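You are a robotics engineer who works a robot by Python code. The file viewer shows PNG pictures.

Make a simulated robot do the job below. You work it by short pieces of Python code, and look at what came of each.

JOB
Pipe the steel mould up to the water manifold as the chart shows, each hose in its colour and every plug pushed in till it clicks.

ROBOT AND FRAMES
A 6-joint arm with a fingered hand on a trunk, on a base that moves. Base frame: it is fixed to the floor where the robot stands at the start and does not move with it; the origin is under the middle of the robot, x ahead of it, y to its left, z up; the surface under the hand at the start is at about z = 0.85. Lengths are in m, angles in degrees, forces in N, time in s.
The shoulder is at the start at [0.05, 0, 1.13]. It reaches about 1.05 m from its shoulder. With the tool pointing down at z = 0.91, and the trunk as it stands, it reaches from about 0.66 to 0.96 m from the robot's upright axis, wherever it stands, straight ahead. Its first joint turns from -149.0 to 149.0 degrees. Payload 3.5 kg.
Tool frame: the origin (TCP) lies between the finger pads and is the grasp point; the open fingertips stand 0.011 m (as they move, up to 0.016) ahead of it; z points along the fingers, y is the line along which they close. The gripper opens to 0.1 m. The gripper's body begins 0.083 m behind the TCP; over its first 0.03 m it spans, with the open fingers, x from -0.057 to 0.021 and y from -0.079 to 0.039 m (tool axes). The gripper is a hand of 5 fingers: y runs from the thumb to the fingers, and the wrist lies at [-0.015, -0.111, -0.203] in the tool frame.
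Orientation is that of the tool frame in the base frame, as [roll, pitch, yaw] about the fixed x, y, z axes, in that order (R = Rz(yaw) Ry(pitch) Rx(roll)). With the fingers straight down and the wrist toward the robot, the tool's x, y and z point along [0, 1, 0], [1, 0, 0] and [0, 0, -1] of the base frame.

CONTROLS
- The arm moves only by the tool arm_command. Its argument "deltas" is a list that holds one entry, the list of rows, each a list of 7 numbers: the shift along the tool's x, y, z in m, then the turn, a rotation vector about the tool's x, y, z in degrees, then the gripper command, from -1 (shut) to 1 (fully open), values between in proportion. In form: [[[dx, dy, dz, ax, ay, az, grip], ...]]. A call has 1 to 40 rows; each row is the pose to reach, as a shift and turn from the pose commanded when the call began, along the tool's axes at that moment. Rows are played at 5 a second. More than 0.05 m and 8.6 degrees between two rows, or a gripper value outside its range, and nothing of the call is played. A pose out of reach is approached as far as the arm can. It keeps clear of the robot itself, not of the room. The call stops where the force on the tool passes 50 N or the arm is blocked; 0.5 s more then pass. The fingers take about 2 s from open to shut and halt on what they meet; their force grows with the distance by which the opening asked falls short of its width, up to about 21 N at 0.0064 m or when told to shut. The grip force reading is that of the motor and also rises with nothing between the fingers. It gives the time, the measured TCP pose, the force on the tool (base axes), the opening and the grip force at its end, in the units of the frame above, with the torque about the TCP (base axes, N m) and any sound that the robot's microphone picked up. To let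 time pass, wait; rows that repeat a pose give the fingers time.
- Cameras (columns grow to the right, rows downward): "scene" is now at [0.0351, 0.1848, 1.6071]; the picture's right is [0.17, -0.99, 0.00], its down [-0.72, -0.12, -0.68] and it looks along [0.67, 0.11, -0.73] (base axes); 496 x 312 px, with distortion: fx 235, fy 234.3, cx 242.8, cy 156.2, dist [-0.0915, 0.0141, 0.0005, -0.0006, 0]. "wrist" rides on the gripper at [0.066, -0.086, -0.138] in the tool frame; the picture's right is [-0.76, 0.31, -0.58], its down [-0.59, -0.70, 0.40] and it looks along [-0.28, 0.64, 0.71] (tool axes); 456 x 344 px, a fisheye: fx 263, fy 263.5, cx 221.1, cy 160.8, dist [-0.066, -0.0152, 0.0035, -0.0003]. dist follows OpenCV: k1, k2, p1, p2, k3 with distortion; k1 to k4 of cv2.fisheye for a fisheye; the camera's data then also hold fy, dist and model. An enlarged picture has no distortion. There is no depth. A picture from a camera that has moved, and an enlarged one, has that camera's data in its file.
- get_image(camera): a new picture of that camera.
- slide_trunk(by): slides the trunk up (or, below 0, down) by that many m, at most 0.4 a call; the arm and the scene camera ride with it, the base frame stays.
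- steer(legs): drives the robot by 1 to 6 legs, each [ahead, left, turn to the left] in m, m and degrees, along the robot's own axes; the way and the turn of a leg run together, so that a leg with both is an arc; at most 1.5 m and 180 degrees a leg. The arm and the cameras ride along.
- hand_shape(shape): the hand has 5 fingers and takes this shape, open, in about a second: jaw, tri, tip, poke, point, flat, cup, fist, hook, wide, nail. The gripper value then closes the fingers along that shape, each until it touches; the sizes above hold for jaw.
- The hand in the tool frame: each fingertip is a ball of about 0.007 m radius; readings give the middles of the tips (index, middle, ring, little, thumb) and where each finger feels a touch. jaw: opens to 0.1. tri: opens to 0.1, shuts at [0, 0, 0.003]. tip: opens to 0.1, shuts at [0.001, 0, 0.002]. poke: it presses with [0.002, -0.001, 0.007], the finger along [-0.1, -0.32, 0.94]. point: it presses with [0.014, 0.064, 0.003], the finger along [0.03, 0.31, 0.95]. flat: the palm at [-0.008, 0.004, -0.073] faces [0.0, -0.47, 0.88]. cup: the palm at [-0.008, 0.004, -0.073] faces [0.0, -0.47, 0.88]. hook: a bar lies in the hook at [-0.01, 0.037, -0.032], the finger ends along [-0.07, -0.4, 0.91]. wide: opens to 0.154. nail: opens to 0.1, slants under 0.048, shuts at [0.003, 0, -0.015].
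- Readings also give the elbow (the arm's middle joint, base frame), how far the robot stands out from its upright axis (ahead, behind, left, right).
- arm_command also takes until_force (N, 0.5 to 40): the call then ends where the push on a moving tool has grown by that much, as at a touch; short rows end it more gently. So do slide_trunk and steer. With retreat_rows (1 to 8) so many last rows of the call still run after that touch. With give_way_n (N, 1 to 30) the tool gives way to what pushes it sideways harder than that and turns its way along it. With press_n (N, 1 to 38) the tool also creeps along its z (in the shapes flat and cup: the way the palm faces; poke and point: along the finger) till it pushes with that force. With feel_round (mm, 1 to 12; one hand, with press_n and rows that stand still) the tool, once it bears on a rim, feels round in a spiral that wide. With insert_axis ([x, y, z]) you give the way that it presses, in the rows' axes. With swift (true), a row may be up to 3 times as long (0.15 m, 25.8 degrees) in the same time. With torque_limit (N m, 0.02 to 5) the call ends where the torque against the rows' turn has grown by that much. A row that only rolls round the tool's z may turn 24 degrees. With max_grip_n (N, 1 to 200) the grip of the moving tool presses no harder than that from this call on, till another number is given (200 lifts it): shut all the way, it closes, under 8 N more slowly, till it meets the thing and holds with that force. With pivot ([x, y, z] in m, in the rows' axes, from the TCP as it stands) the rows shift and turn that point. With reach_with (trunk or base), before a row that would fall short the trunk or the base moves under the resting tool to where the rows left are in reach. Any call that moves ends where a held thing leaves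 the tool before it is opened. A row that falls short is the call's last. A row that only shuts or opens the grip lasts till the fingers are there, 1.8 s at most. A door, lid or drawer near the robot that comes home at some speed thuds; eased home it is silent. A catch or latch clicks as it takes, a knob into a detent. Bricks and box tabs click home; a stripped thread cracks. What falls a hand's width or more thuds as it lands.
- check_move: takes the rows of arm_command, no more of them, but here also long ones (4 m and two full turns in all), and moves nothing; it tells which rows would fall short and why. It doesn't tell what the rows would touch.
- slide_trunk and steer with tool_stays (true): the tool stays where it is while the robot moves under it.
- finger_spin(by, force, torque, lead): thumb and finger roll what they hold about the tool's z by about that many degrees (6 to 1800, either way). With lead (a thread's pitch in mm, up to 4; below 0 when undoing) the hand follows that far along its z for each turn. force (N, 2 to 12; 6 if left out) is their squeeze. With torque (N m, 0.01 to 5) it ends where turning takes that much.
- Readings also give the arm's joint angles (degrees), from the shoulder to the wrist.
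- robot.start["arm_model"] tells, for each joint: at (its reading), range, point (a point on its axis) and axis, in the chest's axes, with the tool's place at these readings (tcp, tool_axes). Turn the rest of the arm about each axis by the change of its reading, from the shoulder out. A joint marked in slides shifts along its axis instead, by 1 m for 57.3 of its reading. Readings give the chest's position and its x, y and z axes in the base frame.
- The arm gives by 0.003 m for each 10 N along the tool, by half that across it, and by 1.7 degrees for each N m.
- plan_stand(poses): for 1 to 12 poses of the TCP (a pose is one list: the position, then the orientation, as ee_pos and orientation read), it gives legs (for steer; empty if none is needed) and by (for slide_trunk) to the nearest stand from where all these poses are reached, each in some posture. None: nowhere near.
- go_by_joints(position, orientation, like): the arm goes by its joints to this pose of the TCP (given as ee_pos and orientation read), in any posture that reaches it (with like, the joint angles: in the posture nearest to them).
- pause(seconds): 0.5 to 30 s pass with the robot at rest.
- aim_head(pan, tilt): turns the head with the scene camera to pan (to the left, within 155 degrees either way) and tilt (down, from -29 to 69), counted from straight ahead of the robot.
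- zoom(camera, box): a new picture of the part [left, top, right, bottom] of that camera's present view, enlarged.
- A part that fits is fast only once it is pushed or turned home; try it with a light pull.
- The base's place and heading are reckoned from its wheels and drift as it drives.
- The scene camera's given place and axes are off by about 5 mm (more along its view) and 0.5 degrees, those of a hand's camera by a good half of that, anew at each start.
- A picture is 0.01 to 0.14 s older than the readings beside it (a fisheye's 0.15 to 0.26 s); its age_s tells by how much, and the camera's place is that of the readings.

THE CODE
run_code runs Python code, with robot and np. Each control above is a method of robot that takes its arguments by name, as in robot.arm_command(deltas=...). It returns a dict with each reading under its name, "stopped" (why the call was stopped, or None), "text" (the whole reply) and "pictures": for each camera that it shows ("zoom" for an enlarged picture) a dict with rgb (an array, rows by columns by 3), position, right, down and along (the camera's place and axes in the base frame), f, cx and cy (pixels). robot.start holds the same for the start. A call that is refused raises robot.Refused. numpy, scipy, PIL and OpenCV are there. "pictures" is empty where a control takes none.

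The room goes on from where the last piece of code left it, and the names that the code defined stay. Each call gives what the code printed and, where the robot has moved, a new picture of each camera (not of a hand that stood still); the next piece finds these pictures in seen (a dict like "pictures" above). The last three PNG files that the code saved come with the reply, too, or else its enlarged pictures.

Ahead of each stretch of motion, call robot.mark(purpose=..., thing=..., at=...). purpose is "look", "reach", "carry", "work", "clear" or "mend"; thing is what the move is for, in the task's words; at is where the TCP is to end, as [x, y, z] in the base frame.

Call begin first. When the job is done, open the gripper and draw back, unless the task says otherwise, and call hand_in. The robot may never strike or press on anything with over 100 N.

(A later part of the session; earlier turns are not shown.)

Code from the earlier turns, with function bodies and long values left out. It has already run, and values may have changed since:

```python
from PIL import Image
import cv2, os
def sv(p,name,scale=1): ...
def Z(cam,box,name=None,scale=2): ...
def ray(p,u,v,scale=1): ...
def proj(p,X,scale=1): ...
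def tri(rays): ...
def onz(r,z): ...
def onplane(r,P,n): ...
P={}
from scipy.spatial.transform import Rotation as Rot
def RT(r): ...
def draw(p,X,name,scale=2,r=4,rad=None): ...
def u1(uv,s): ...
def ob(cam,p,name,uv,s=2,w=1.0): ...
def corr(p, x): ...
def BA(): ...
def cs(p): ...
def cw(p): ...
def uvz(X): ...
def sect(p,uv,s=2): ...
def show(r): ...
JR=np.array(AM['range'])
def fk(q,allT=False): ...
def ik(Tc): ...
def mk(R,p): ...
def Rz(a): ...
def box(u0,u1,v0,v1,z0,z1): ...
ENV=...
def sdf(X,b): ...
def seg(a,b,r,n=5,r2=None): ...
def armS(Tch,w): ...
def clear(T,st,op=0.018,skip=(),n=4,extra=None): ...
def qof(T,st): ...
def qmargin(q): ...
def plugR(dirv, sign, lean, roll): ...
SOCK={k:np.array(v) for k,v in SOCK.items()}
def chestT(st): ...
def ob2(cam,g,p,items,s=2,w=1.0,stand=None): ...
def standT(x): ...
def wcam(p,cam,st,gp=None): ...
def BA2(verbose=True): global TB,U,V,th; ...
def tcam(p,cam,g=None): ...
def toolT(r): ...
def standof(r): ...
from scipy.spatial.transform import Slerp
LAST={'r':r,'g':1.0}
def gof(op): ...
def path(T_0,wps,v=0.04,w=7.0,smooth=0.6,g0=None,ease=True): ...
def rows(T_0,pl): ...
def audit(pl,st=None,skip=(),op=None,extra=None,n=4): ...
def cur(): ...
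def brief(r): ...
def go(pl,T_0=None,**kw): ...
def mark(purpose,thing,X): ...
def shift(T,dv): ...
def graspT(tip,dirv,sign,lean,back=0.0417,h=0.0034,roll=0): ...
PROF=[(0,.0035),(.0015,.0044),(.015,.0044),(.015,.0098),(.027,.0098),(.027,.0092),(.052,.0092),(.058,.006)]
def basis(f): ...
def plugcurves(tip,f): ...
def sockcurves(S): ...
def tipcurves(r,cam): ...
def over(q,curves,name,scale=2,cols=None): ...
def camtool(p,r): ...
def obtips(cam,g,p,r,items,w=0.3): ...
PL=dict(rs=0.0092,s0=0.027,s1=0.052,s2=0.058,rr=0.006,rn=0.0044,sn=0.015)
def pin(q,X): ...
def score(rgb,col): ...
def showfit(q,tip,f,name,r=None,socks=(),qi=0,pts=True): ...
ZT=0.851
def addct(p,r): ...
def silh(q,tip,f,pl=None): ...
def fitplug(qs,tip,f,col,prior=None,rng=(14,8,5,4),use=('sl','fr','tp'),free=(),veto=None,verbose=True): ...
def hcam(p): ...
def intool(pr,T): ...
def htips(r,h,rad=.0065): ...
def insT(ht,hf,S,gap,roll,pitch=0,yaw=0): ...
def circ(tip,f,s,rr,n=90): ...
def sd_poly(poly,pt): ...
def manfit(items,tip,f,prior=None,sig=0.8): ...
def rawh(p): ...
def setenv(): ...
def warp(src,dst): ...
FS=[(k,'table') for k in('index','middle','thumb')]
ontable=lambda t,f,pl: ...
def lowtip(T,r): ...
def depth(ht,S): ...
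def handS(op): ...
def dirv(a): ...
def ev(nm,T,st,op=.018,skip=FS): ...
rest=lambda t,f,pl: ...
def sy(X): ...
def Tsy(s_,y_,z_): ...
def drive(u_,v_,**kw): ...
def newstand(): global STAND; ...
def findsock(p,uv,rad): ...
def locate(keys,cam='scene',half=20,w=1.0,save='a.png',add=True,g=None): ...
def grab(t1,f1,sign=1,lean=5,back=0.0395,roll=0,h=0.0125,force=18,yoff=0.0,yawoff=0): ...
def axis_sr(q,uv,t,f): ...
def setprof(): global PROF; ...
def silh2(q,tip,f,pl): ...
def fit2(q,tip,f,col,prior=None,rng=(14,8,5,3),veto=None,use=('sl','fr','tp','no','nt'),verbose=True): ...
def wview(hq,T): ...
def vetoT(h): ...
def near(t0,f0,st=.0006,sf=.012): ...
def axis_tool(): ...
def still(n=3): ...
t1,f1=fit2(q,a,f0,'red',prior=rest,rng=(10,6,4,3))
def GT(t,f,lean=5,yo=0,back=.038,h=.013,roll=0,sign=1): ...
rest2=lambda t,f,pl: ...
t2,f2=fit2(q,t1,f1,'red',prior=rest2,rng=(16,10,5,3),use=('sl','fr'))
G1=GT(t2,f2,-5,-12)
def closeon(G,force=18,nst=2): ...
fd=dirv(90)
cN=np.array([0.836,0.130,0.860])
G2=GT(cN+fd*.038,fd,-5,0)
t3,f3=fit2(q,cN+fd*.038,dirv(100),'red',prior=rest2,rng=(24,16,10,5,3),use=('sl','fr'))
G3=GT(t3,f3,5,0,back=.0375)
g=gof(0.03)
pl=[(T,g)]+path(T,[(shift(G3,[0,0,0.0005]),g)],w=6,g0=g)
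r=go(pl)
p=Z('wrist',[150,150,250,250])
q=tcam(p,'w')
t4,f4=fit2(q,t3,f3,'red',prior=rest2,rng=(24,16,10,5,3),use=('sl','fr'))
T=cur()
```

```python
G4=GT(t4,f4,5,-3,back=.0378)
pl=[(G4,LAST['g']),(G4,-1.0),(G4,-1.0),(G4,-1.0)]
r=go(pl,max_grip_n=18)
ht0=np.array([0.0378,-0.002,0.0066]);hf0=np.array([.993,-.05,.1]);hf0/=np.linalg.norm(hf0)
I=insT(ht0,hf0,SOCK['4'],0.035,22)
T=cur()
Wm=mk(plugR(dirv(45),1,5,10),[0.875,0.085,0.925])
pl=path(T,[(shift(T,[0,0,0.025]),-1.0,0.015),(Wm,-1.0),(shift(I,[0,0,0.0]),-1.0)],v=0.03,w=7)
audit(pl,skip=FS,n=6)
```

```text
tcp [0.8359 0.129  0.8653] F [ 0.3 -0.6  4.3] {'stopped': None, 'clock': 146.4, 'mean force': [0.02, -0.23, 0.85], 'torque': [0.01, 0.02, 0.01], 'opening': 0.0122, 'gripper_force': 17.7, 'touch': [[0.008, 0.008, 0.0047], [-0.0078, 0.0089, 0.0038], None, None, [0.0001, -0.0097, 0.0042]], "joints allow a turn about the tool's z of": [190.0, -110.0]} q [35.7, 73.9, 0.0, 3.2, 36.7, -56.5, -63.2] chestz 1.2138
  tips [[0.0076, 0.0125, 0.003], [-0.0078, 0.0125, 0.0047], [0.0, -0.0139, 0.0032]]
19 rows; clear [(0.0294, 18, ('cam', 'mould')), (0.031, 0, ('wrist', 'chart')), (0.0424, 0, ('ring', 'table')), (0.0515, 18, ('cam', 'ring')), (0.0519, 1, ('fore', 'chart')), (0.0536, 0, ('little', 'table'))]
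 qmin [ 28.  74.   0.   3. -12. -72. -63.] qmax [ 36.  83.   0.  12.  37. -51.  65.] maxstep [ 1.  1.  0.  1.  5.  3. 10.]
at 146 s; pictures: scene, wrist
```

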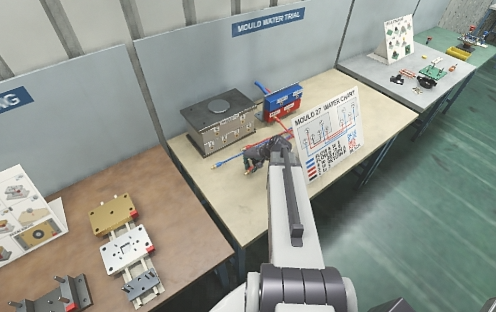

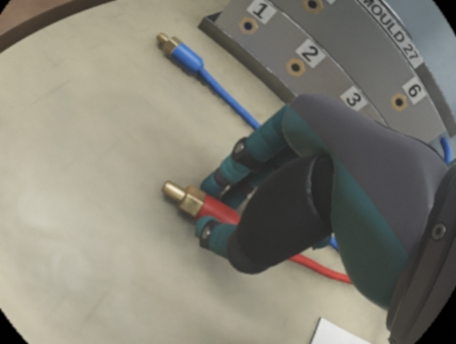

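```python
I=shift(insT(ht0,hf0,SOCK['4'],0.045,22),[0,0,0.004])
mark('carry','red hose plug to socket 4',insT(ht0,hf0,SOCK['4'],0.0,22)[:3,3])
pl=path(T,[(shift(T,[0,0,0.025]),-1.0,0.015),(Wm,-1.0),(I,-1.0)],v=0.03,w=7)
r=go(pl)
print(PROF,PL)
```

```text
tcp [0.901  0.0544 0.9125] F [-0.5 -1.   0. ] {'stopped': 'stopped in row 15: the held thing left the tool; the commanded pose is now the measured one', 'clock': 149.8, 'torque': [0.0, 0.01, -0.01], 'opening': 0.0022, 'gripper_force': 0.1, "joints allow a turn about the tool's z of": [90.0, -100.0], 'stopped in row 15': 'the held thing left the tool; the commanded pose is now the measured one'} q [28.5, 82.5, 0.0, 7.2, -7.8, -61.2, 35.6] chestz 1.2137
  tips [[0.0086, 0.005, 0.0012], [-0.0087, 0.0045, 0.0042], [0.0014, -0.0063, 0.0036]]
[(0, 0.0035), (0.0013, 0.0043), (0.0135, 0.0043), (0.0252, 0.0088), (0.0487, 0.0088), (0.055, 0.0058)] {'rs': 0.0088, 's0': 0.0252, 's1': 0.0487, 's2': 0.055, 'rr': 0.0058, 'rn': 0.0043, 'sn': 0.0135}
at 150 s; pictures: scene, wrist
```

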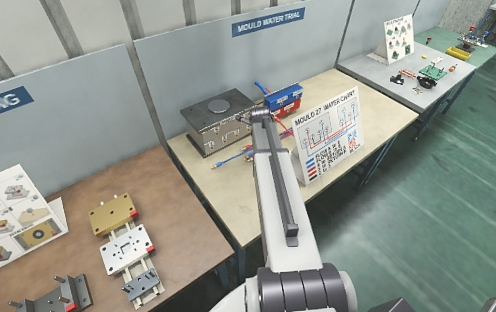

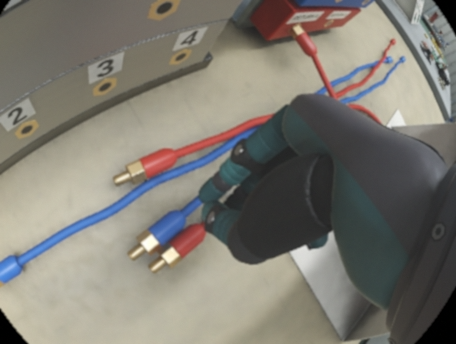

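```python
p=Z('wrist',[95,130,255,290],'a.png');q=tcam(p,'w')
pS=Z('scene',[205,135,275,180],'b.png')
p2=Z('wrist',[230,10,430,210],'c.png')
```

```text
at 150 s; pictures: a.png, b.png, c.png
```

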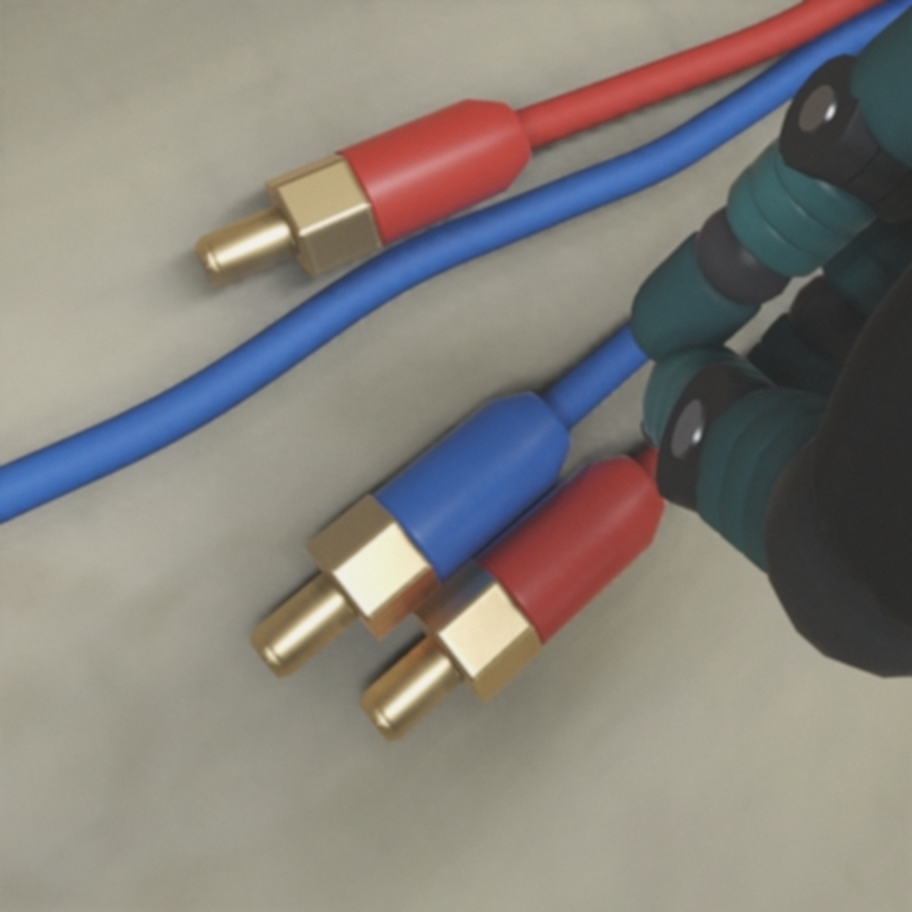

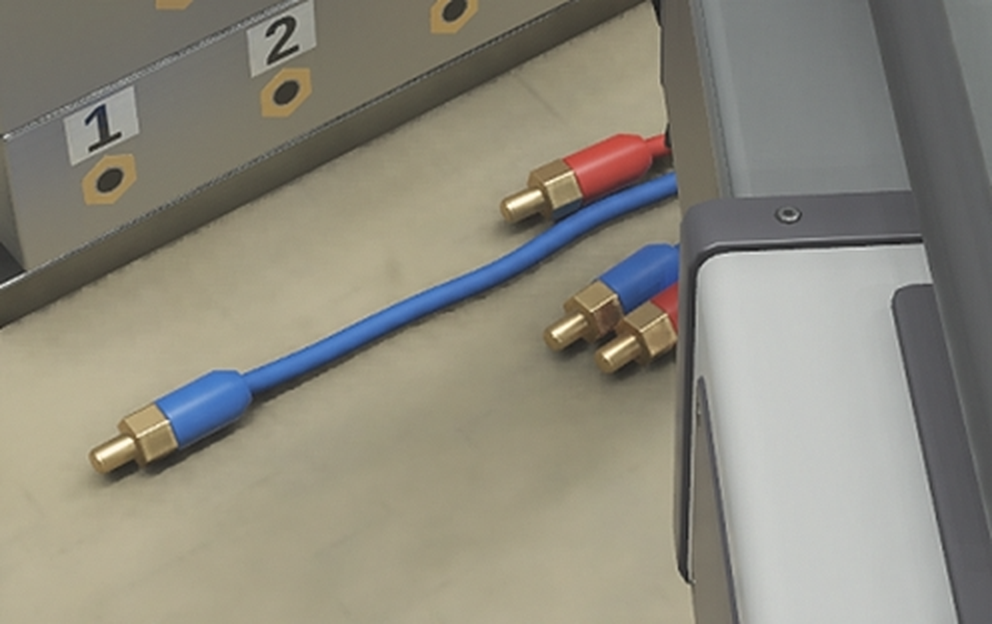

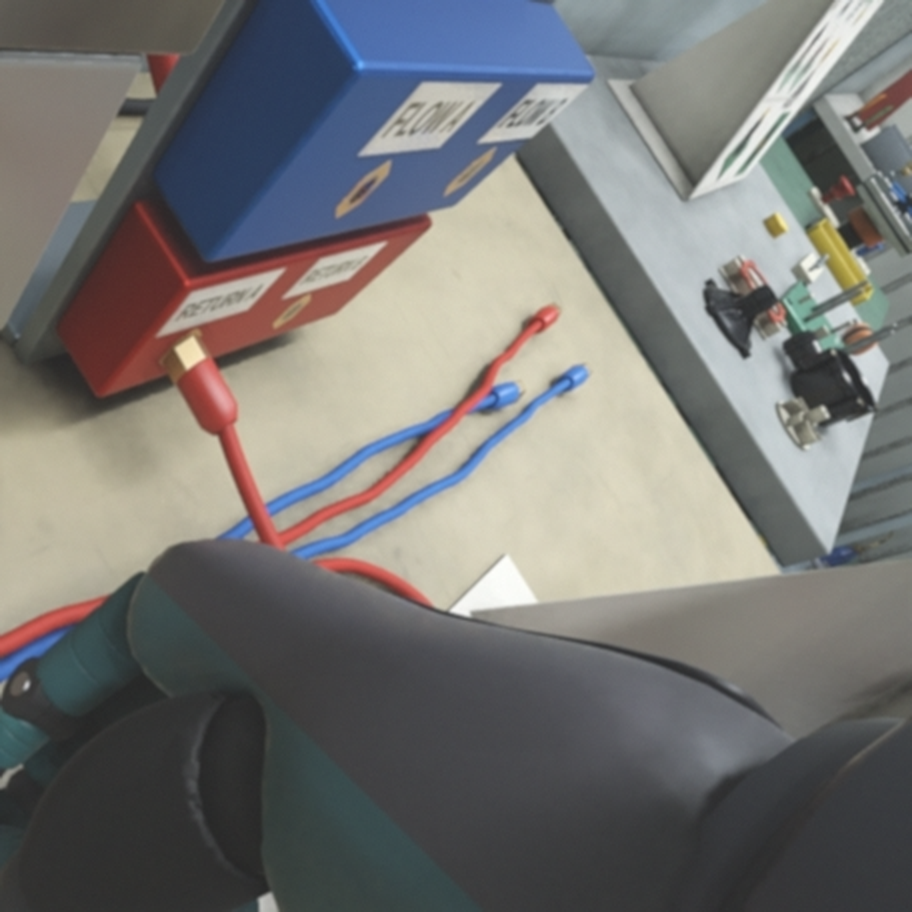

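```python
LP={}
for nm,col,a_,b_ in (('R2l','red',(200,265),(525,128)),('B1l','blue',(265,655),(555,408)),('R1l','red',(375,722),(648,470))):
    a=onz(ray(q,*a_,2),ZT+.0095);b=onz(ray(q,*b_,2),ZT+.0095);f0=(a-b)/np.linalg.norm(a-b)
    LP[nm]=fit2(q,a,f0,col,prior=rest2,rng=(10,5,3),use=('sl','fr','tp'))
    fit2(q,*LP[nm],col,prior=lambda t,f,pl:[f[2]/.03],rng=(4,3),use=('sl','fr','tp'))
locate(['2','3','4','6','FA','RB'],cam='wrist',add=False)
```

```text
edges 62 rms 0.44 prior [-0.1  0.5] tip [0.9577 0.0954 0.8599] dir [ 0.0888  0.9958 -0.0203] ctr [0.9543 0.0576 0.8606]
edges 62 rms 0.35 prior [-1.3] tip [0.9582 0.0946 0.8565] dir [ 0.0927  0.9949 -0.0404] ctr [0.9546 0.0568 0.8581]
edges 50 rms 0.49 prior [-0.   1.1] tip [0.9012 0.1171 0.8601] dir [-0.1002  0.9949 -0.0077] ctr [0.905  0.0793 0.8604]
edges 51 rms 0.53 prior [0.3] tip [0.9013 0.1173 0.861 ] dir [-0.0989  0.9951  0.0099] ctr [0.9051 0.0795 0.8606]
edges 60 rms 1.02 prior [-0.3  2.5] tip [0.8835 0.1092 0.8605] dir [-0.0881  0.9959  0.0208] ctr [0.8868 0.0714 0.8597]
edges 64 rms 0.72 prior [-0.8] tip [0.8818 0.1076 0.8513] dir [-0.0943  0.9953 -0.023 ] ctr [0.8854 0.0698 0.8522]
2 [-2.5  2.7] 0.8 72; 3 [-3.8  2.3] 0.65 68; 4 [-3.6 -0.3] 0.55 67; 6 [-7.9 -0.1] 0.91 78; FA out
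RB [-30.1  40.5] 1.11 54; 
at 150 s; pictures: a.png
```

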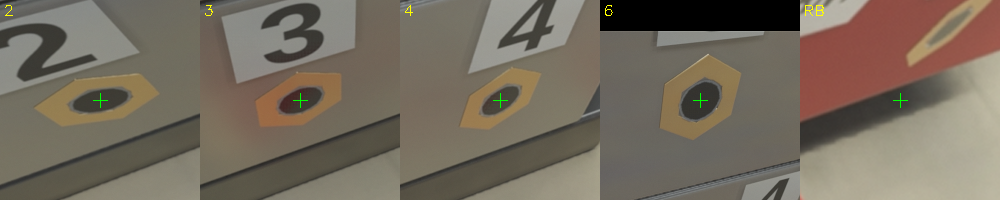

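```python
locate(['2','3','4','6'],cam='wrist',add=True,save=None)
BA2();setenv()
print({k:v.round(4) for k,v in SOCK.items()})
print(standof(LAST['r']))
print({k:(v[1].round(3),v[2].round(3)) for k,v in ENV.items()})
```

```text
2 [-2.5  2.7] 0.8 76; 3 [-3.8  2.3] 0.65 73; 4 [-3.6 -0.3] 0.55 70; 6 [-7.9 -0.1] 0.91 84; 
cost 38.9 455 scene [-0.6213 -0.2957 -0.1799] [-0.0011 -0.0028  0.0211] wrist [-0.1624 -0.359  -0.2328] [-0.0011  0.0018  0.0067] stand [-0.0001 -0.0032  0.0086] th 4.232278065841138
big []
{'1': array([1.0195, 0.2133, 0.8953]), '2': array([1.0193, 0.1434, 0.8952]), '3': array([1.0194, 0.0735, 0.8953]), '4': array([1.0194, 0.0036, 0.8953]), '5': array([1.0195, 0.1784, 0.965 ]), '6': array([1.0197, 0.0387, 0.965 ]), 'RA': array([ 1.0195, -0.1662,  0.8953]), 'RB': array([ 1.0193, -0.2661,  0.8953]), 'FA': array([ 1.0196, -0.2061,  0.965 ]), 'FB': array([ 1.0195, -0.3159,  0.9648])}
(np.float64(0.29074078466823977), np.float64(0.4170624197805804), np.float64(-4.413015162040331), np.float64(1.2137000000000002))
{'table': (array([ 0.91 , -0.2  ,  0.825]), array([0.334, 1.8  , 0.025])), 'wall': (array([1.272, 0.   , 0.85 ]), array([0.028, 2.   , 0.85 ])), 'mould': (array([1.111, 0.109, 0.937]), array([0.089, 0.155, 0.091])), 'ring': (array([1.112, 0.11 , 1.02 ]), array([0.052, 0.053, 0.02 ])), 'man': (array([ 1.043, -0.241,  0.942]), array([0.022, 0.114, 0.064])), 'plate': (array([ 1.07 , -0.241,  0.933]), array([0.008, 0.119, 0.087])), 'pipes': (array([ 1.157, -0.24 ,  0.95 ]), array([0.087, 0.06 , 0.06 ])), 'chart': (array([ 0.706, -0.219,  0.983]), array([0.003, 0.211, 0.154])), 'foot': (array([ 0.726, -0.219,  0.85 ]), array([0.096, 0.21 , 0.004])), 'leftstuff': (array([0.875, 0.875, 0.903]), array([0.225, 0.325, 0.057])), 'rightstuff': (array([ 0.922, -1.4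  ,  0.998]), array([0.322, 0.4  , 0.152])), 'prop0': (array([ 0.752, -0.098,  0.946]), array([0.03 , 0.004, 0.106])), 'prop1': (array([ 0.752, -0.34 ,  0.946]), array([0.03 , 0.004, 0.106]))}
at 150 s; pictures: 230_zoom.png, 231_zoom.png, 232_zoom.png
```

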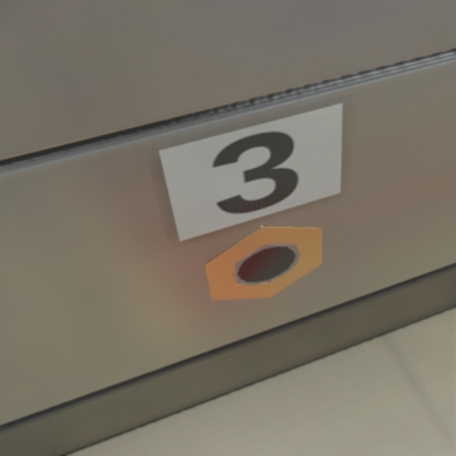

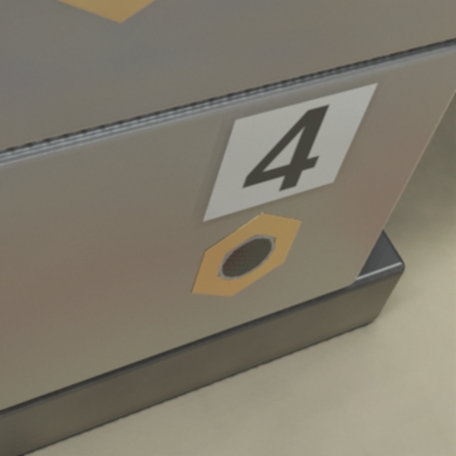

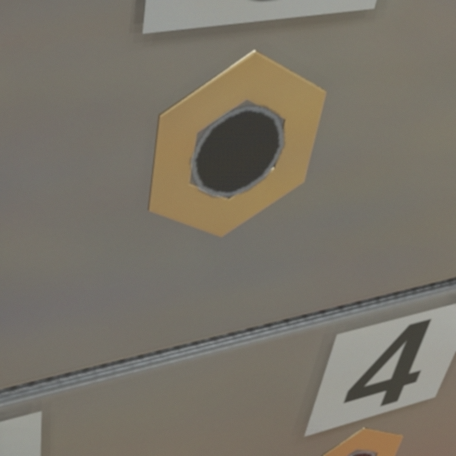

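```python
htn=np.array([0.036,-0.002,0.0062]);hfn=np.array([.996,0,.087])
RP={'R2':(np.array([0.971,-0.744,0.86]),dirv(-80)),'B1':(np.array([0.898,-0.729,.86]),dirv(-88)),'B2':(np.array([0.914,-0.581,.86]),dirv(-96)),'K':(np.array([1.177,-0.56,.86]),dirv(-90))}
def sc(T,st,op=.02):
    q=qof(T,st);return qmargin(q),clear(T,st,op=op,n=1,skip=FS)[0]
for hd in (-4.4,):
  for u_ in (0.27,0.33,0.38):
    for v_ in (-0.46,-0.52,-0.58,-0.64):
        st=(u_,v_,hd,1.213);o=[]
        for k in('R2','B1','B2'):
            m,c=sc(GT(*RP[k],4,0),st,.032);o.append(f'{k} {m:.0f}/{c[0]*1e3:.0f}')
        m,c=sc(GT(*RP['K'],0,0,sign=-1),st,.032);o.append(f'K {m:.0f}/{c[0]*1e3:.0f}')
        best=max([(min(sc(insT(htn,hfn,SOCK['RB'],g_,rl_),st)[1][0] for g_ in(-.018,.03)),rl_) for rl_ in(65,70,75,80,85)])
        m,c=sc(insT(htn,hfn,SOCK['RB'],-.018,best[1]),st);o.append(f'RB r{best[1]} {m:.0f}/{best[0]*1e3:.0f} {c[1:]}')
        for k in('FA','FB'):
            m,c=sc(insT(htn,hfn,SOCK[k],.02,29),st);o.append(f'{k} {m:.0f}/{c[0]*1e3:.0f}')
        print(u_,v_,' | '.join(o))
```

```text
0.27 -0.46 R2 4/38 | B1 2/38 | B2 -6/34 | K 14/24 | RB r85 36/-6 ('boom', 'chart') | FA 27/40 | FB 29/40
0.27 -0.52 R2 2/38 | B1 2/38 | B2 -1/38 | K 15/24 | RB r85 36/2 ('index', 'man') | FA 26/40 | FB 28/40
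0.27 -0.58 R2 1/38 | B1 -0/38 | B2 -0/38 | K 15/24 | RB r85 36/2 ('index', 'man') | FA 26/40 | FB 27/40
0.27 -0.64 R2 1/38 | B1 -6/38 | B2 -0/38 | K 13/24 | RB r85 32/2 ('index', 'man') | FA 18/40 | FB 26/40
0.33 -0.46 R2 5/38 | B1 4/38 | B2 -6/32 | K 31/24 | RB r65 36/-5 ('boom', 'chart') | FA 27/40 | FB 25/40
0.33 -0.52 R2 4/38 | B1 3/38 | B2 -1/38 | K 32/24 | RB r85 34/2 ('index', 'man') | FA 26/40 | FB 28/40
0.33 -0.58 R2 2/38 | B1 0/38 | B2 1/38 | K 31/24 | RB r85 34/2 ('index', 'man') | FA 25/40 | FB 27/40
0.33 -0.64 R2 1/38 | B1 -6/38 | B2 1/38 | K 29/24 | RB r85 35/2 ('index', 'man') | FA 24/40 | FB 26/40
0.38 -0.46 R2 6/38 | B1 5/38 | B2 -7/20 | K 39/24 | RB r70 23/-6 ('boom', 'chart') | FA 23/40 | FB 12/36
0.38 -0.52 R2 5/38 | B1 4/38 | B2 -1/38 | K 39/24 | RB r85 27/2 ('index', 'man') | FA 26/40 | FB 17/37
0.38 -0.58 R2 3/38 | B1 1/38 | B2 2/38 | K 39/24 | RB r85 30/2 ('index', 'man') | FA 25/40 | FB 25/40
0.38 -0.64 R2 2/38 | B1 -6/38 | B2 2/38 | K 39/24 | RB r85 33/2 ('index', 'man') | FA 24/40 | FB 26/40
at 150 s; pictures: none, as the robot has not moved
```

```python
print(JR)
for st in [(0.36,-0.53,-4.4,1.213),(0.36,-0.53,-4.4,1.15)]:
  print(st)
  for k in('R2','B1','B2'):
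    for lean,yo in((4,0),(0,0),(0,6),(4,6)):
        print(k,lean,yo,qof(GT(*RP[k],lean,yo),st).round(0),round(qmargin(qof(GT(*RP[k],lean,yo),st)),1))
st=(0.36,-0.53,-4.4,1.213)
for ln in (0,2,5):
  hf_=np.array([np.cos(np.radians(ln)),0,np.sin(np.radians(ln))]);ht_=np.array([0,-.002,.003])+hf_*.036
  for rl_ in (75,80,85,90):
    I=insT(ht_,hf_,SOCK['RB'],-.0135,rl_);print(ln,rl_,qof(I,st).round(0),clear(I,st,n=5,skip=FS))
```

```text
[[-147.  147.]
 [  38.  138.]
 [   0.    0.]
 [   0.   19.]
 [-164.  164.]
 [-115.  115.]
 [-172.  172.]]
(0.36, -0.53, -4.4, 1.213)
R2 4 0 [   6.   78.    0.   12.  -16. -111.  159.] 4.0
R2 0 0 [   7.   78.    0.   12.  -14. -112.  157.] 2.9
R2 0 6 [   7.   78.    0.   12.  -17. -111.  152.] 4.3
R2 4 6 [   5.   77.    0.   11.  -19. -109.  154.] 5.6
B1 4 0 [   7.   76.    0.    8.  -12. -112.  167.] 3.4
B1 0 0 [   9.   77.    0.    9.  -10. -112.  164.] 2.7
B1 0 6 [   8.   76.    0.    8.  -13. -111.  159.] 3.7
B1 4 6 [   6.   76.    0.    8.  -15. -110.  162.] 4.7
B2 4 0 [  -5.   77.    0.    9.    1. -114. -172.] 0.3
B2 0 0 [  -4.   77.    0.    9.    4. -114. -174.] -2.1
B2 0 6 [  -5.   77.    0.    9.    0. -114. -179.] -7.3
B2 4 6 [  -6.   77.    0.    9.   -2. -114. -177.] -4.9
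(0.36, -0.53, -4.4, 1.15)
R2 4 0 [   6.   83.    0.   11.  -17. -116.  158.] -1.0
R2 0 0 [   7.   83.    0.   11.  -15. -117.  156.] -2.2
R2 0 6 [   7.   83.    0.   11.  -18. -116.  150.] -0.7
R2 4 6 [   5.   83.    0.   11.  -20. -114.  152.] 0.7
B1 4 0 [   7.   82.    0.    8.  -13. -117.  165.] -2.1
B1 0 0 [   9.   82.    0.    8.  -10. -118.  163.] -2.9
B1 0 6 [   8.   82.    0.    8.  -13. -117.  158.] -1.9
B1 4 6 [   6.   82.    0.    7.  -16. -116.  160.] -0.8
B2 4 0 [  -5.   82.    0.    8.    1. -119. -172.] -4.4
B2 0 0 [  -4.   82.    0.    8.    4. -119. -174.] -4.2
B2 0 6 [  -5.   82.    0.    8.    0. -119. -179.] -7.3
B2 4 6 [  -6.   82.    0.    8.   -2. -119. -177.] -5.2
0 75 [-14.  75.   0.   7.  40. -72.  88.] [(-0.0004, 'index', 'man'), (0.0026, 'thumb', 'man'), (0.0032, 'boom', 'chart'), (0.0035, 'palm', 'man'), (0.0075, 'fore', 'man')]
0 80 [-13.  73.   0.   7.  45. -72.  84.] [(-0.0004, 'index', 'man'), (0.003, 'thumb', 'man'), (0.0047, 'palm', 'man'), (0.0107, 'boom', 'chart'), (0.0109, 'fore', 'man')]
0 85 [-12.  72.   0.   7.  51. -73.  81.] [(-0.0003, 'index', 'man'), (0.0044, 'thumb', 'man'), (0.0046, 'palm', 'man'), (0.0139, 'ring', 'table'), (0.0143, 'fore', 'man')]
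0 90 [-11.  70.   0.   8.  56. -73.  77.] [(0.0017, 'index', 'man'), (0.0043, 'palm', 'man'), (0.0046, 'thumb', 'man'), (0.0068, 'ring', 'table'), (0.0108, 'little', 'table')]
2 75 [-14.  74.   0.   7.  40. -70.  89.] [(0.0021, 'boom', 'chart'), (0.0024, 'index', 'man'), (0.0062, 'thumb', 'man'), (0.0073, 'palm', 'man'), (0.01, 'cam', 'plate')]
2 80 [-13.  73.   0.   7.  45. -70.  85.] [(0.0024, 'index', 'man'), (0.0065, 'thumb', 'man'), (0.0078, 'palm', 'man'), (0.0096, 'boom', 'chart'), (0.0143, 'fore', 'man')]
2 85 [-12.  71.   0.   7.  51. -71.  82.] [(0.0024, 'index', 'man'), (0.0076, 'thumb', 'man'), (0.0078, 'palm', 'man'), (0.0138, 'ring', 'table'), (0.0174, 'fore', 'man')]
2 90 [-11.  70.   0.   7.  56. -72.  78.] [(0.0041, 'index', 'man'), (0.0068, 'ring', 'table'), (0.0075, 'palm', 'man'), (0.0076, 'thumb', 'man'), (0.0108, 'little', 'table')]
5 75 [-15.  74.   0.   6.  40. -67.  91.] [(0.0001, 'boom', 'chart'), (0.0065, 'index', 'man'), (0.0116, 'thumb', 'man'), (0.0124, 'palm', 'man'), (0.0146, 'cam', 'plate')]
5 80 [-13.  73.   0.   6.  46. -67.  87.] [(0.0065, 'index', 'man'), (0.0078, 'boom', 'chart'), (0.0118, 'thumb', 'man'), (0.0126, 'palm', 'man'), (0.0194, 'fore', 'man')]
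5 85 [-12.  71.   0.   6.  51. -68.  83.] [(0.0065, 'index', 'man'), (0.012, 'thumb', 'man'), (0.0126, 'palm', 'man'), (0.0137, 'ring', 'table'), (0.0161, 'boom', 'chart')]
5 90 [-11.  69.   0.   7.  57. -69.  80.] [(0.0068, 'ring', 'table'), (0.0077, 'index', 'man'), (0.0108, 'little', 'table'), (0.0108, 'palm', 'table'), (0.012, 'thumb', 'man')]
at 150 s; pictures: none, as the robot has not moved
```

```python
st0=standof(LAST['r']);stN=(0.335,-0.55,st0[2],1.213)
G=GT(*RP['R2'],5,0)
Hrel=shift(G,[st0[0]-stN[0],st0[1]-stN[1],0]);Hrel[2,3]=1.05
T=cur();g=gof(0.032)
Wm=mk(Slerp([0,1],Rot.from_matrix([T[:3,:3],Hrel[:3,:3]]))(0.25).as_matrix(),[0.905,0.09,1.0])
pl=path(T,[(Wm,g),(Hrel,g)],v=0.045,w=8,g0=-0.8)
audit(pl,n=4)
print(Hrel[:3,3])
for v_ in np.linspace(st0[1],stN[1],12):
    f_=(v_-st0[1])/(stN[1]-st0[1]);u_=st0[0]+f_*(stN[0]-st0[0])
    print(round(v_,2),clear(shift(Hrel,[u_-st0[0],v_-st0[1],0]),(u_,v_,st0[2],1.213),op=.032,n=1),end=' ')
```

```text
16 rows; clear [(0.0533, 0, ('middle', 'table')), (0.055, 0, ('index', 'table')), (0.0616, 0, ('thumb', 'table')), (0.0624, 0, ('wrist', 'chart'))]
 qmin [   4.   83.    0.    7.  -30. -126.   38.] qmax [ 28.  93.   0.  12.  -9. -62. 157.] maxstep [ 2.  2.  0.  1.  4.  5. 10.]
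[0.9201 0.2605 1.05  ]
0.42 [(0.0711, 'thumb', 'mould')] 0.33 [(0.0673, 'thumb', 'mould')] 0.24 [(0.0637, 'thumb', 'mould')] 0.15 [(0.0601, 'thumb', 'mould')] 0.07 [(0.0672, 'thumb', 'mould')] -0.02 [(0.0622, 'thumb', 'man')] -0.11 [(0.059, 'thumb', 'man')] -0.2 [(0.0559, 'thumb', 'man')] -0.29 [(0.076, 'boom', 'chart')] -0.37 [(0.0759, 'boom', 'chart')] -0.46 [(0.0892, 'boom', 'chart')] -0.55 [(0.1157, 'wrist', 'wall')]
at 150 s; pictures: none, as the robot has not moved
```

```python
Hrel=mk(plugR(dirv(-50),1,5,15),Hrel[:3,3]+[0.0,0,0.0])
Wm=mk(Slerp([0,1],Rot.from_matrix([T[:3,:3],Hrel[:3,:3]]))(0.3).as_matrix(),[0.905,0.09,1.0])
pl=path(T,[(Wm,g),(Hrel,g)],v=0.045,w=8,g0=-0.8)
audit(pl,n=4)
w_=min(clear(shift(Hrel,[f_*(stN[0]-st0[0]),f_*(stN[1]-st0[1]),0]),(st0[0]+f_*(stN[0]-st0[0]),st0[1]+f_*(stN[1]-st0[1]),st0[2],1.213),op=.032,n=1)[0] for f_ in np.linspace(0,1,25));print(w_)
assert w_[0]>0.04 and min(qmargin(qof(a,st0)) for a,_ in pl)>3
mark('reach','plug of the second red hose',G[:3,3])
r=go(pl)
r=drive(stN[0],stN[1])
r=robot.aim_head(pan=5,tilt=50);LAST['r']=r
newstand()
```

```text
12 rows; clear [(0.0542, 0, ('middle', 'table')), (0.056, 0, ('index', 'table')), (0.0619, 0, ('wrist', 'chart')), (0.0627, 0, ('thumb', 'table'))]
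 qmin [   4.   83.    0.    6.  -22. -106.   38.] qmax [ 28.  96.   0.   7.  -9. -62. 130.] maxstep [ 3.  3.  0.  0.  3.  5. 10.]
(0.0641, 'thumb', 'man')
tcp [0.918  0.2581 1.0497] F [0.1 0.1 1.2] {'stopped': None, 'clock': 152.7, 'torque': [-0.03, 0.01, -0.01], 'opening': 0.0257, 'gripper_force': 0.1, "joints allow a turn about the tool's z of": [20.0, -70.0]} q [4.4, 95.5, 0.0, 7.5, -20.0, -106.4, 129.8] chestz 1.2137
  tips [[0.0089, 0.0254, 0.0041], [-0.0089, 0.0227, 0.0037], [-0.0002, -0.0231, 0.0024]]
drive [ 0.1136 -0.9605  0.    ]
tcp [ 0.96   -0.6862  1.0497] F [-0.5 -0.5 -0.7] {'stopped': None, 'clock': 157.8, 'torque': [0.0, 0.03, -0.03], 'opening': 0.0257, 'gripper_force': 0.0} q [4.4, 95.5, 0.0, 7.5, -19.9, -106.4, 129.6] chestz 1.2138
  tips [[0.0089, 0.0254, 0.0041], [-0.0089, 0.0227, 0.0037], [-0.0002, -0.0231, 0.0024]]
at 159 s; pictures: scene, wrist
```

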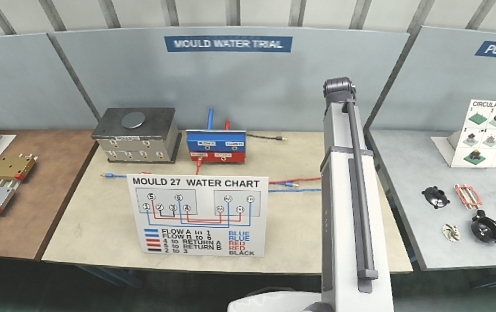

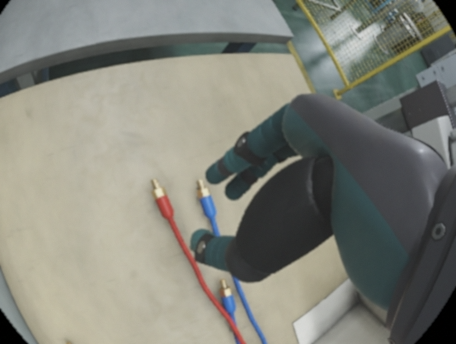

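```python
print(standof(LAST['r']))
g_=locate(['1','2','3','4','5','6','RB','FA','FB'],add=False)
Z('scene',[170,105,330,205],'b.png');
```

```text
(np.float64(0.3305480763409913), np.float64(-0.5277407922851285), np.float64(-4.407285802246662), np.float64(1.2138000000000002))
1 [-6.9 -1.8] 0.73 93; 2 [-7.2 -1.4] 0.73 90; 3 [-7.4 -0.8] 0.73 86; 4 [-8.2  0.3] 0.74 87; 5 [-7.5 -1.5] 0.77 90; 6 [-8.2 -0.3] 0.75 80; RB [-8.5  2.8] 0.77 98; FA [-9.1  2.4] 0.79 95; FB [-8.8  2.9] 0.81 94;
at 162 s; pictures: a.png, b.png
```

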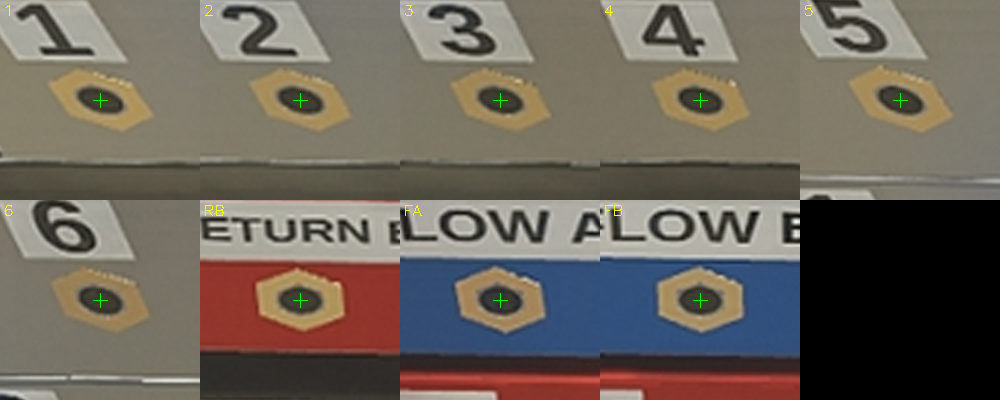

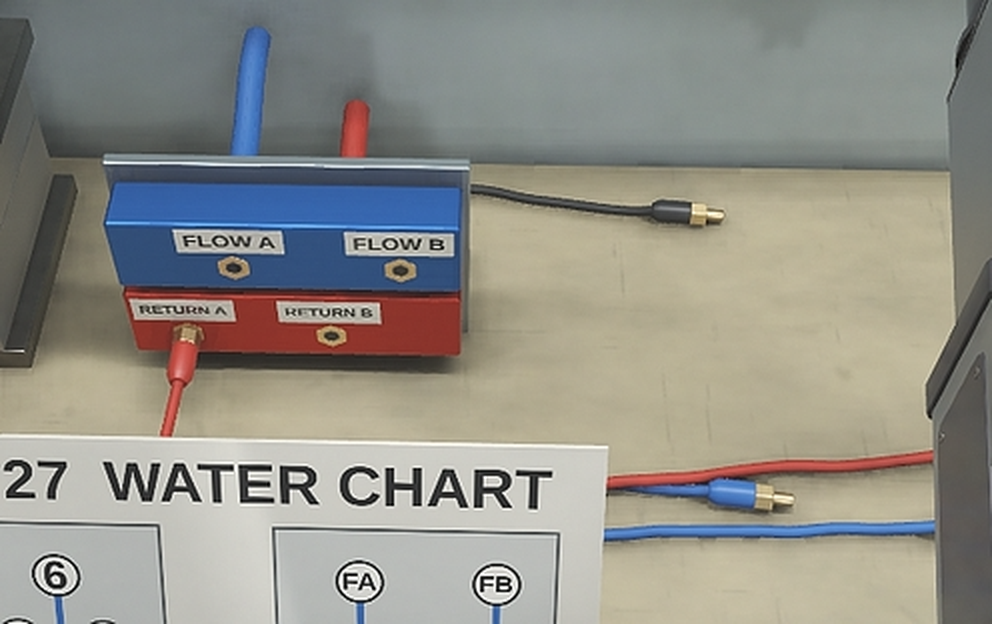

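```python
g_=locate(['1','2','3','4','5','6','RB','FA','FB'],add=True,save=None)
BA2();setenv();st=standof(LAST['r']);print(st);print({k:v.round(4) for k,v in SOCK.items()})
pc=Z('scene',[110,160,290,270]);qc=tcam(pc,'s')
im=cv2.resize(pc['rgb'],None,fx=2,fy=2,interpolation=cv2.INTER_CUBIC)
for k in P:
    if k.startswith('chart'):
        uv=pin(qc,uvz(P[k]))[0]*2+.5;cv2.drawMarker(im,tuple(int(round(a)) for a in uv),(255,0,0),0,14,1)
Image.fromarray(im).save('b.png')
p=Z('wrist',[130,160,250,330]);q=tcam(p,'w')
for k,col in(('R2','red'),('B1','blue'),('B2','blue')):
    RP[k]=fit2(q,*RP[k],col,prior=rest2,rng=(16,10,5,3),use=('sl','fr','tp'));print(k,np.degrees(np.arctan2(RP[k][1][1],RP[k][1][0])))
over(q,sum([plugcurves(*RP[k]) for k in('R2','B1','B2')],[]),'a.png')
```

```text
1 [-6.9 -1.8] 0.73 93; 2 [-7.2 -1.4] 0.73 90; 3 [-7.4 -0.8] 0.73 86; 4 [-8.2  0.3] 0.74 88; 5 [-7.5 -1.5] 0.77 90; 6 [-8.2 -0.3] 0.75 80; RB [-8.5  2.8] 0.77 99; FA [-9.1  2.4] 0.79 95; FB [-8.8  2.9] 0.81 95; 
cost 40.0 482 scene [-0.6223 -0.2954 -0.1788] [-0.0011 -0.0028  0.0211] wrist [-0.1722 -0.3592 -0.225 ] [-0.0011  0.0017  0.0067] stand [ 0.0011 -0.0178  0.0172] th 4.220285293600665
big []
(np.float64(0.335260197924412), np.float64(-0.5395278293026573), np.float64(-3.9064041868554327), np.float64(1.2138000000000002))
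{'1': array([1.0195, 0.2135, 0.8953]), '2': array([1.0193, 0.1435, 0.8952]), '3': array([1.0194, 0.0737, 0.8953]), '4': array([1.0194, 0.0038, 0.8953]), '5': array([1.0195, 0.1786, 0.965 ]), '6': array([1.0196, 0.0389, 0.965 ]), 'RA': array([ 1.0195, -0.166 ,  0.8953]), 'RB': array([ 1.0193, -0.2658,  0.8953]), 'FA': array([ 1.0195, -0.2059,  0.965 ]), 'FB': array([ 1.0195, -0.3157,  0.9648])}
edges 62 rms 0.39 prior [-0.1  0.5] tip [ 0.96   -0.7452  0.8599] dir [ 0.0915 -0.9956 -0.0206] ctr [ 0.9566 -0.7074  0.8606]
R2 -84.74839183074883
edges 62 rms 0.35 prior [-0.1  0.5] tip [ 0.8966 -0.7271  0.8599] dir [-0.0109 -0.9997 -0.0207] ctr [ 0.897  -0.6891  0.8606]
B1 -90.62753278898548
edges 57 rms 0.42 prior [-0.1  1.3] tip [ 0.915  -0.5796  0.8601] dir [-0.1129 -0.9936 -0.0042] ctr [ 0.9193 -0.5419  0.8603]
B2 -96.48231505069214
at 168 s; pictures: b.png, a.png
```

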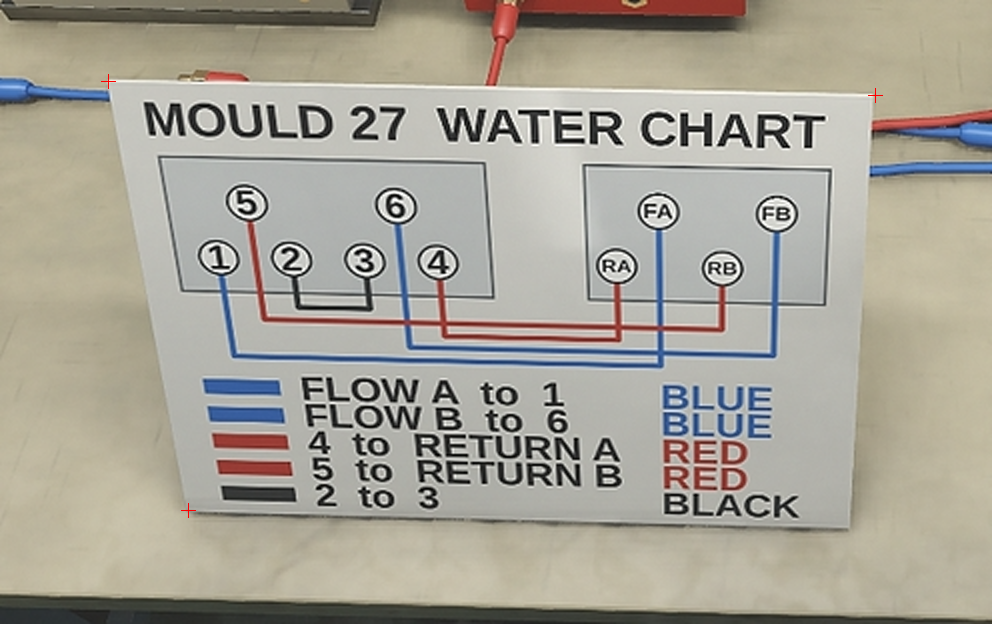

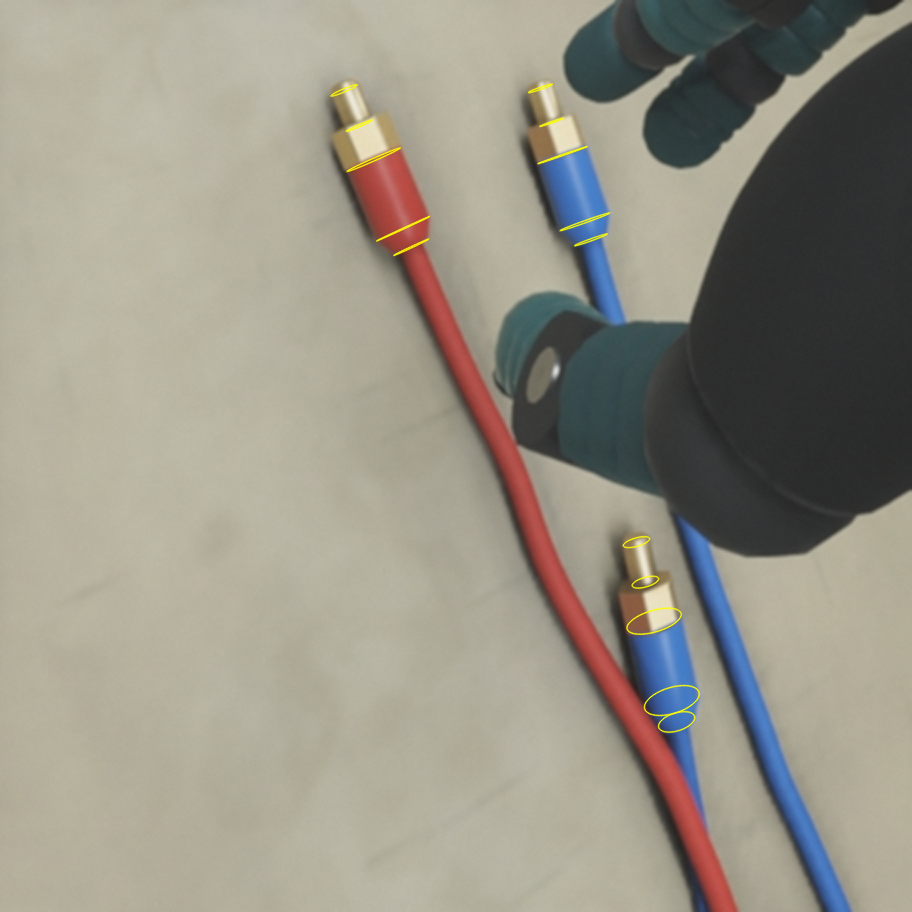

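```python
t1,f1=RP['R2'];g=gof(0.032)
for z_,ro,yo in((0,0,0),(0,0,3),(0.012,0,3),(0.035,0,3),(0.035,3,3),(0.08,6,10)):
    Tt=shift(GT(t1,f1,5,yo,back=.0365,roll=ro),[0,0,z_]);print(z_,ro,yo,qof(Tt,st).round(1))
H=shift(GT(t1,f1,5,3,back=.0365,roll=2),[0,0,0.03]);W=shift(GT(t1,f1,5,10,back=.0365,roll=7),[0,0,0.08])
pl=path(cur(),[(W,g),(H,g,0.025)],v=0.04,w=8)
audit(pl,n=3)
print(robot.check_move(deltas=[rows(cur(),pl+[(GT(t1,f1,5,2,back=.0365,h=.0105),g)])])['text'])
```

```text
0 0 0 [   6.3   77.8    0.    12.9  -14.3 -112.4  164.9]
0 0 3 [   5.9   77.7    0.    12.7  -15.8 -111.7  162.3]
0.012 0 3 [   5.9   78.7    0.    12.6  -15.9 -112.6  162. ]
0.035 0 3 [   5.9   80.6    0.    12.4  -16.1 -114.4  161.4]
0.035 3 3 [   6.2   80.9    0.    11.7  -15.1 -111.8  161.7]
0.08 6 10 [   5.7   84.9    0.    10.3  -17.5 -111.1  154.5]
8 rows; clear [(0.0319, 7, ('middle', 'table')), (0.0333, 7, ('thumb', 'table')), (0.0335, 7, ('index', 'table'))]
 qmin [   4.   80.    0.    8.  -20. -112.  131.] qmax [   6.   95.    0.   12.  -15. -107.  162.] maxstep [0. 3. 0. 1. 1. 1. 7.]
every row is in reach
fingertips at the last pose, as now bent (base frame): [[0.972, -0.65, 0.858], [0.97, -0.632, 0.858], [1.006, -0.606, 0.901], [1.003, -0.597, 0.909], [1.017, -0.632, 0.86]]
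at 170 s; pictures: scene, wrist
```

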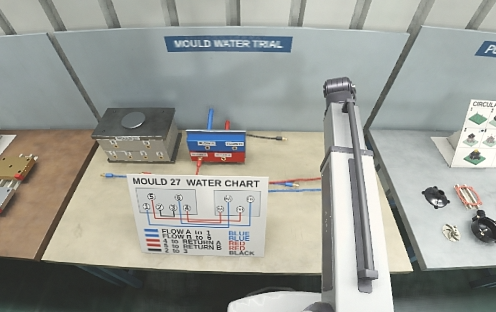

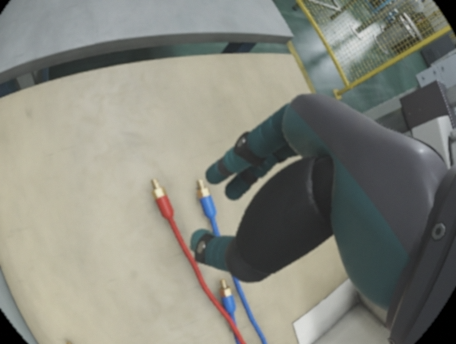

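```python
r=go(pl)
p=Z('wrist',[130,130,290,290]);q=tcam(p,'w')
t2,f2=fit2(q,t1,f1,'red',prior=rest2,rng=(16,10,5,3),use=('sl','fr'));showfit(q,t2,f2,'a.png',r=r)
print(t2-t1,np.degrees(np.arctan2(f2[1],f2[0])))
fit2(q,t2,f2,'red',prior=lambda t,f,pl:[f[2]/.02],rng=(5,3),use=('sl','fr'));
```

```text
tcp [ 0.9572 -0.7097  0.8954] F [-0.4  0.2 -0.2] {'stopped': None, 'clock': 174.5, 'torque': [0.03, 0.02, -0.02], 'opening': 0.0257, 'gripper_force': 0.1, "joints allow a turn about the tool's z of": [10.0, -330.0]} q [6.1, 80.4, 0.0, 12.1, -15.4, -112.4, 161.4] chestz 1.2138
  tips [[0.0089, 0.0254, 0.0041], [-0.0089, 0.0227, 0.0037], [-0.0002, -0.0231, 0.0024]]
edges 45 rms 0.45 prior [-0.   0.4] tip [ 0.9589 -0.7459  0.8599] dir [ 0.0789 -0.9967 -0.021 ] ctr [ 0.9559 -0.708   0.8607]
[-0.0012 -0.0007 -0.    ] -85.47356539471848
edges 46 rms 0.42 prior [0.] tip [ 0.9589 -0.7459  0.8597] dir [ 0.0938 -0.9956  0.0008] ctr [ 0.9554 -0.7081  0.8596]
at 175 s; pictures: scene, wrist, a.png
```

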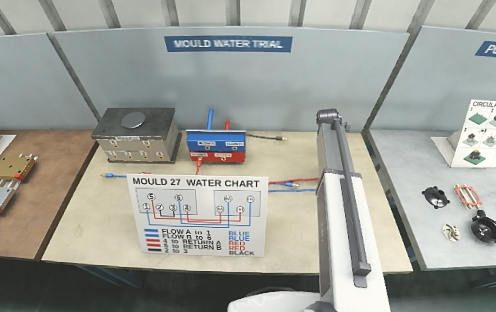

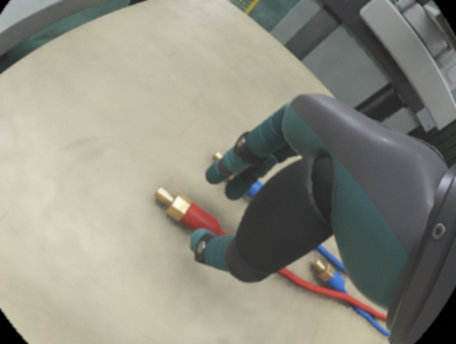

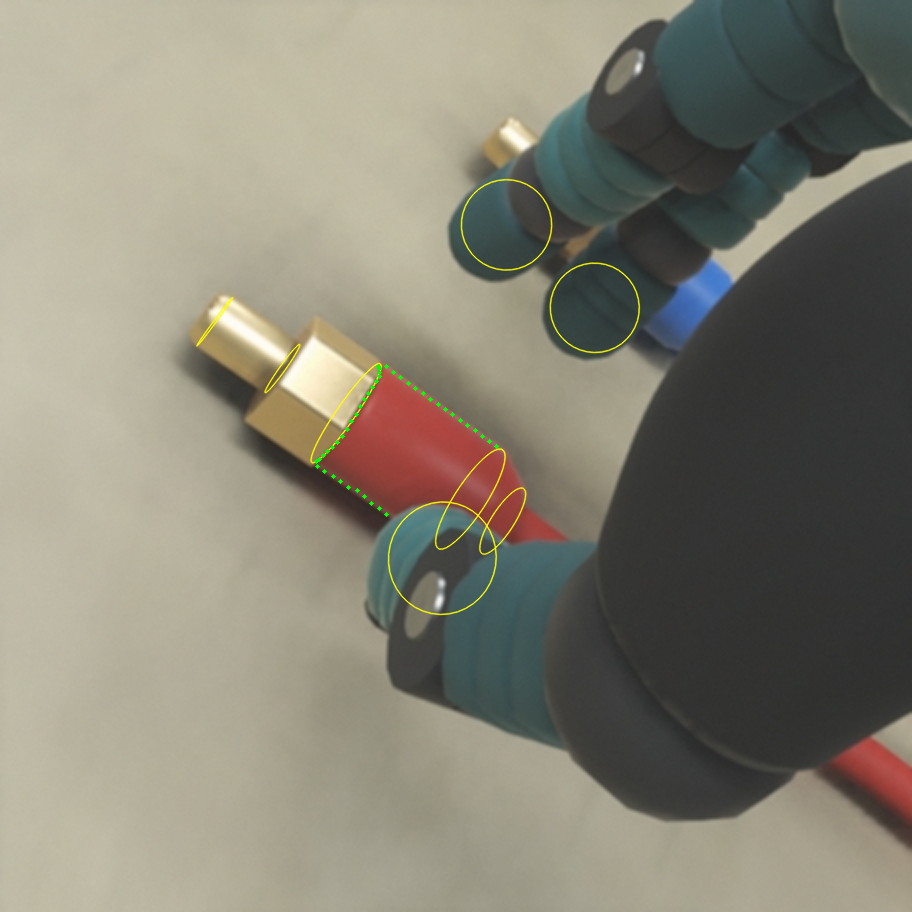

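```python
G=GT(t2,f2,5,1.5,back=.0365,h=.0105)
g=LAST['g']
pl=path(cur(),[(shift(G,[0,0,0.008]),g,0.014),(G,g,0.006)])+[(G,g)]*2
r=go(pl)
print(r['fingertips'])
```

```text
tcp [ 0.9544 -0.7092  0.8635] F [-0.7 -1.3  2. ] {'stopped': None, 'clock': 178.3, 'mean force': [-0.39, -0.17, 2.0], 'torque': [0.0, 0.1, 0.01], 'opening': 0.0255, 'gripper_force': 0.1, 'touch': [None, [-0.0113, 0.024, 0.012], None, None, None], "joints allow a turn about the tool's z of": [10.0, -330.0]} q [6.3, 77.6, 0.0, 12.9, -14.6, -112.3, 164.1] chestz 1.2139
  tips [[0.0089, 0.0254, 0.0041], [-0.0077, 0.0224, 0.0041], [-0.0002, -0.0231, 0.0024]]
[[0.0089, 0.0254, 0.0041], [-0.0077, 0.0224, 0.0041], [-0.024, -0.0164, -0.0408], [-0.0339, -0.0153, -0.049], [-0.0002, -0.0231, 0.0024]]
at 178 s; pictures: scene, wrist
```

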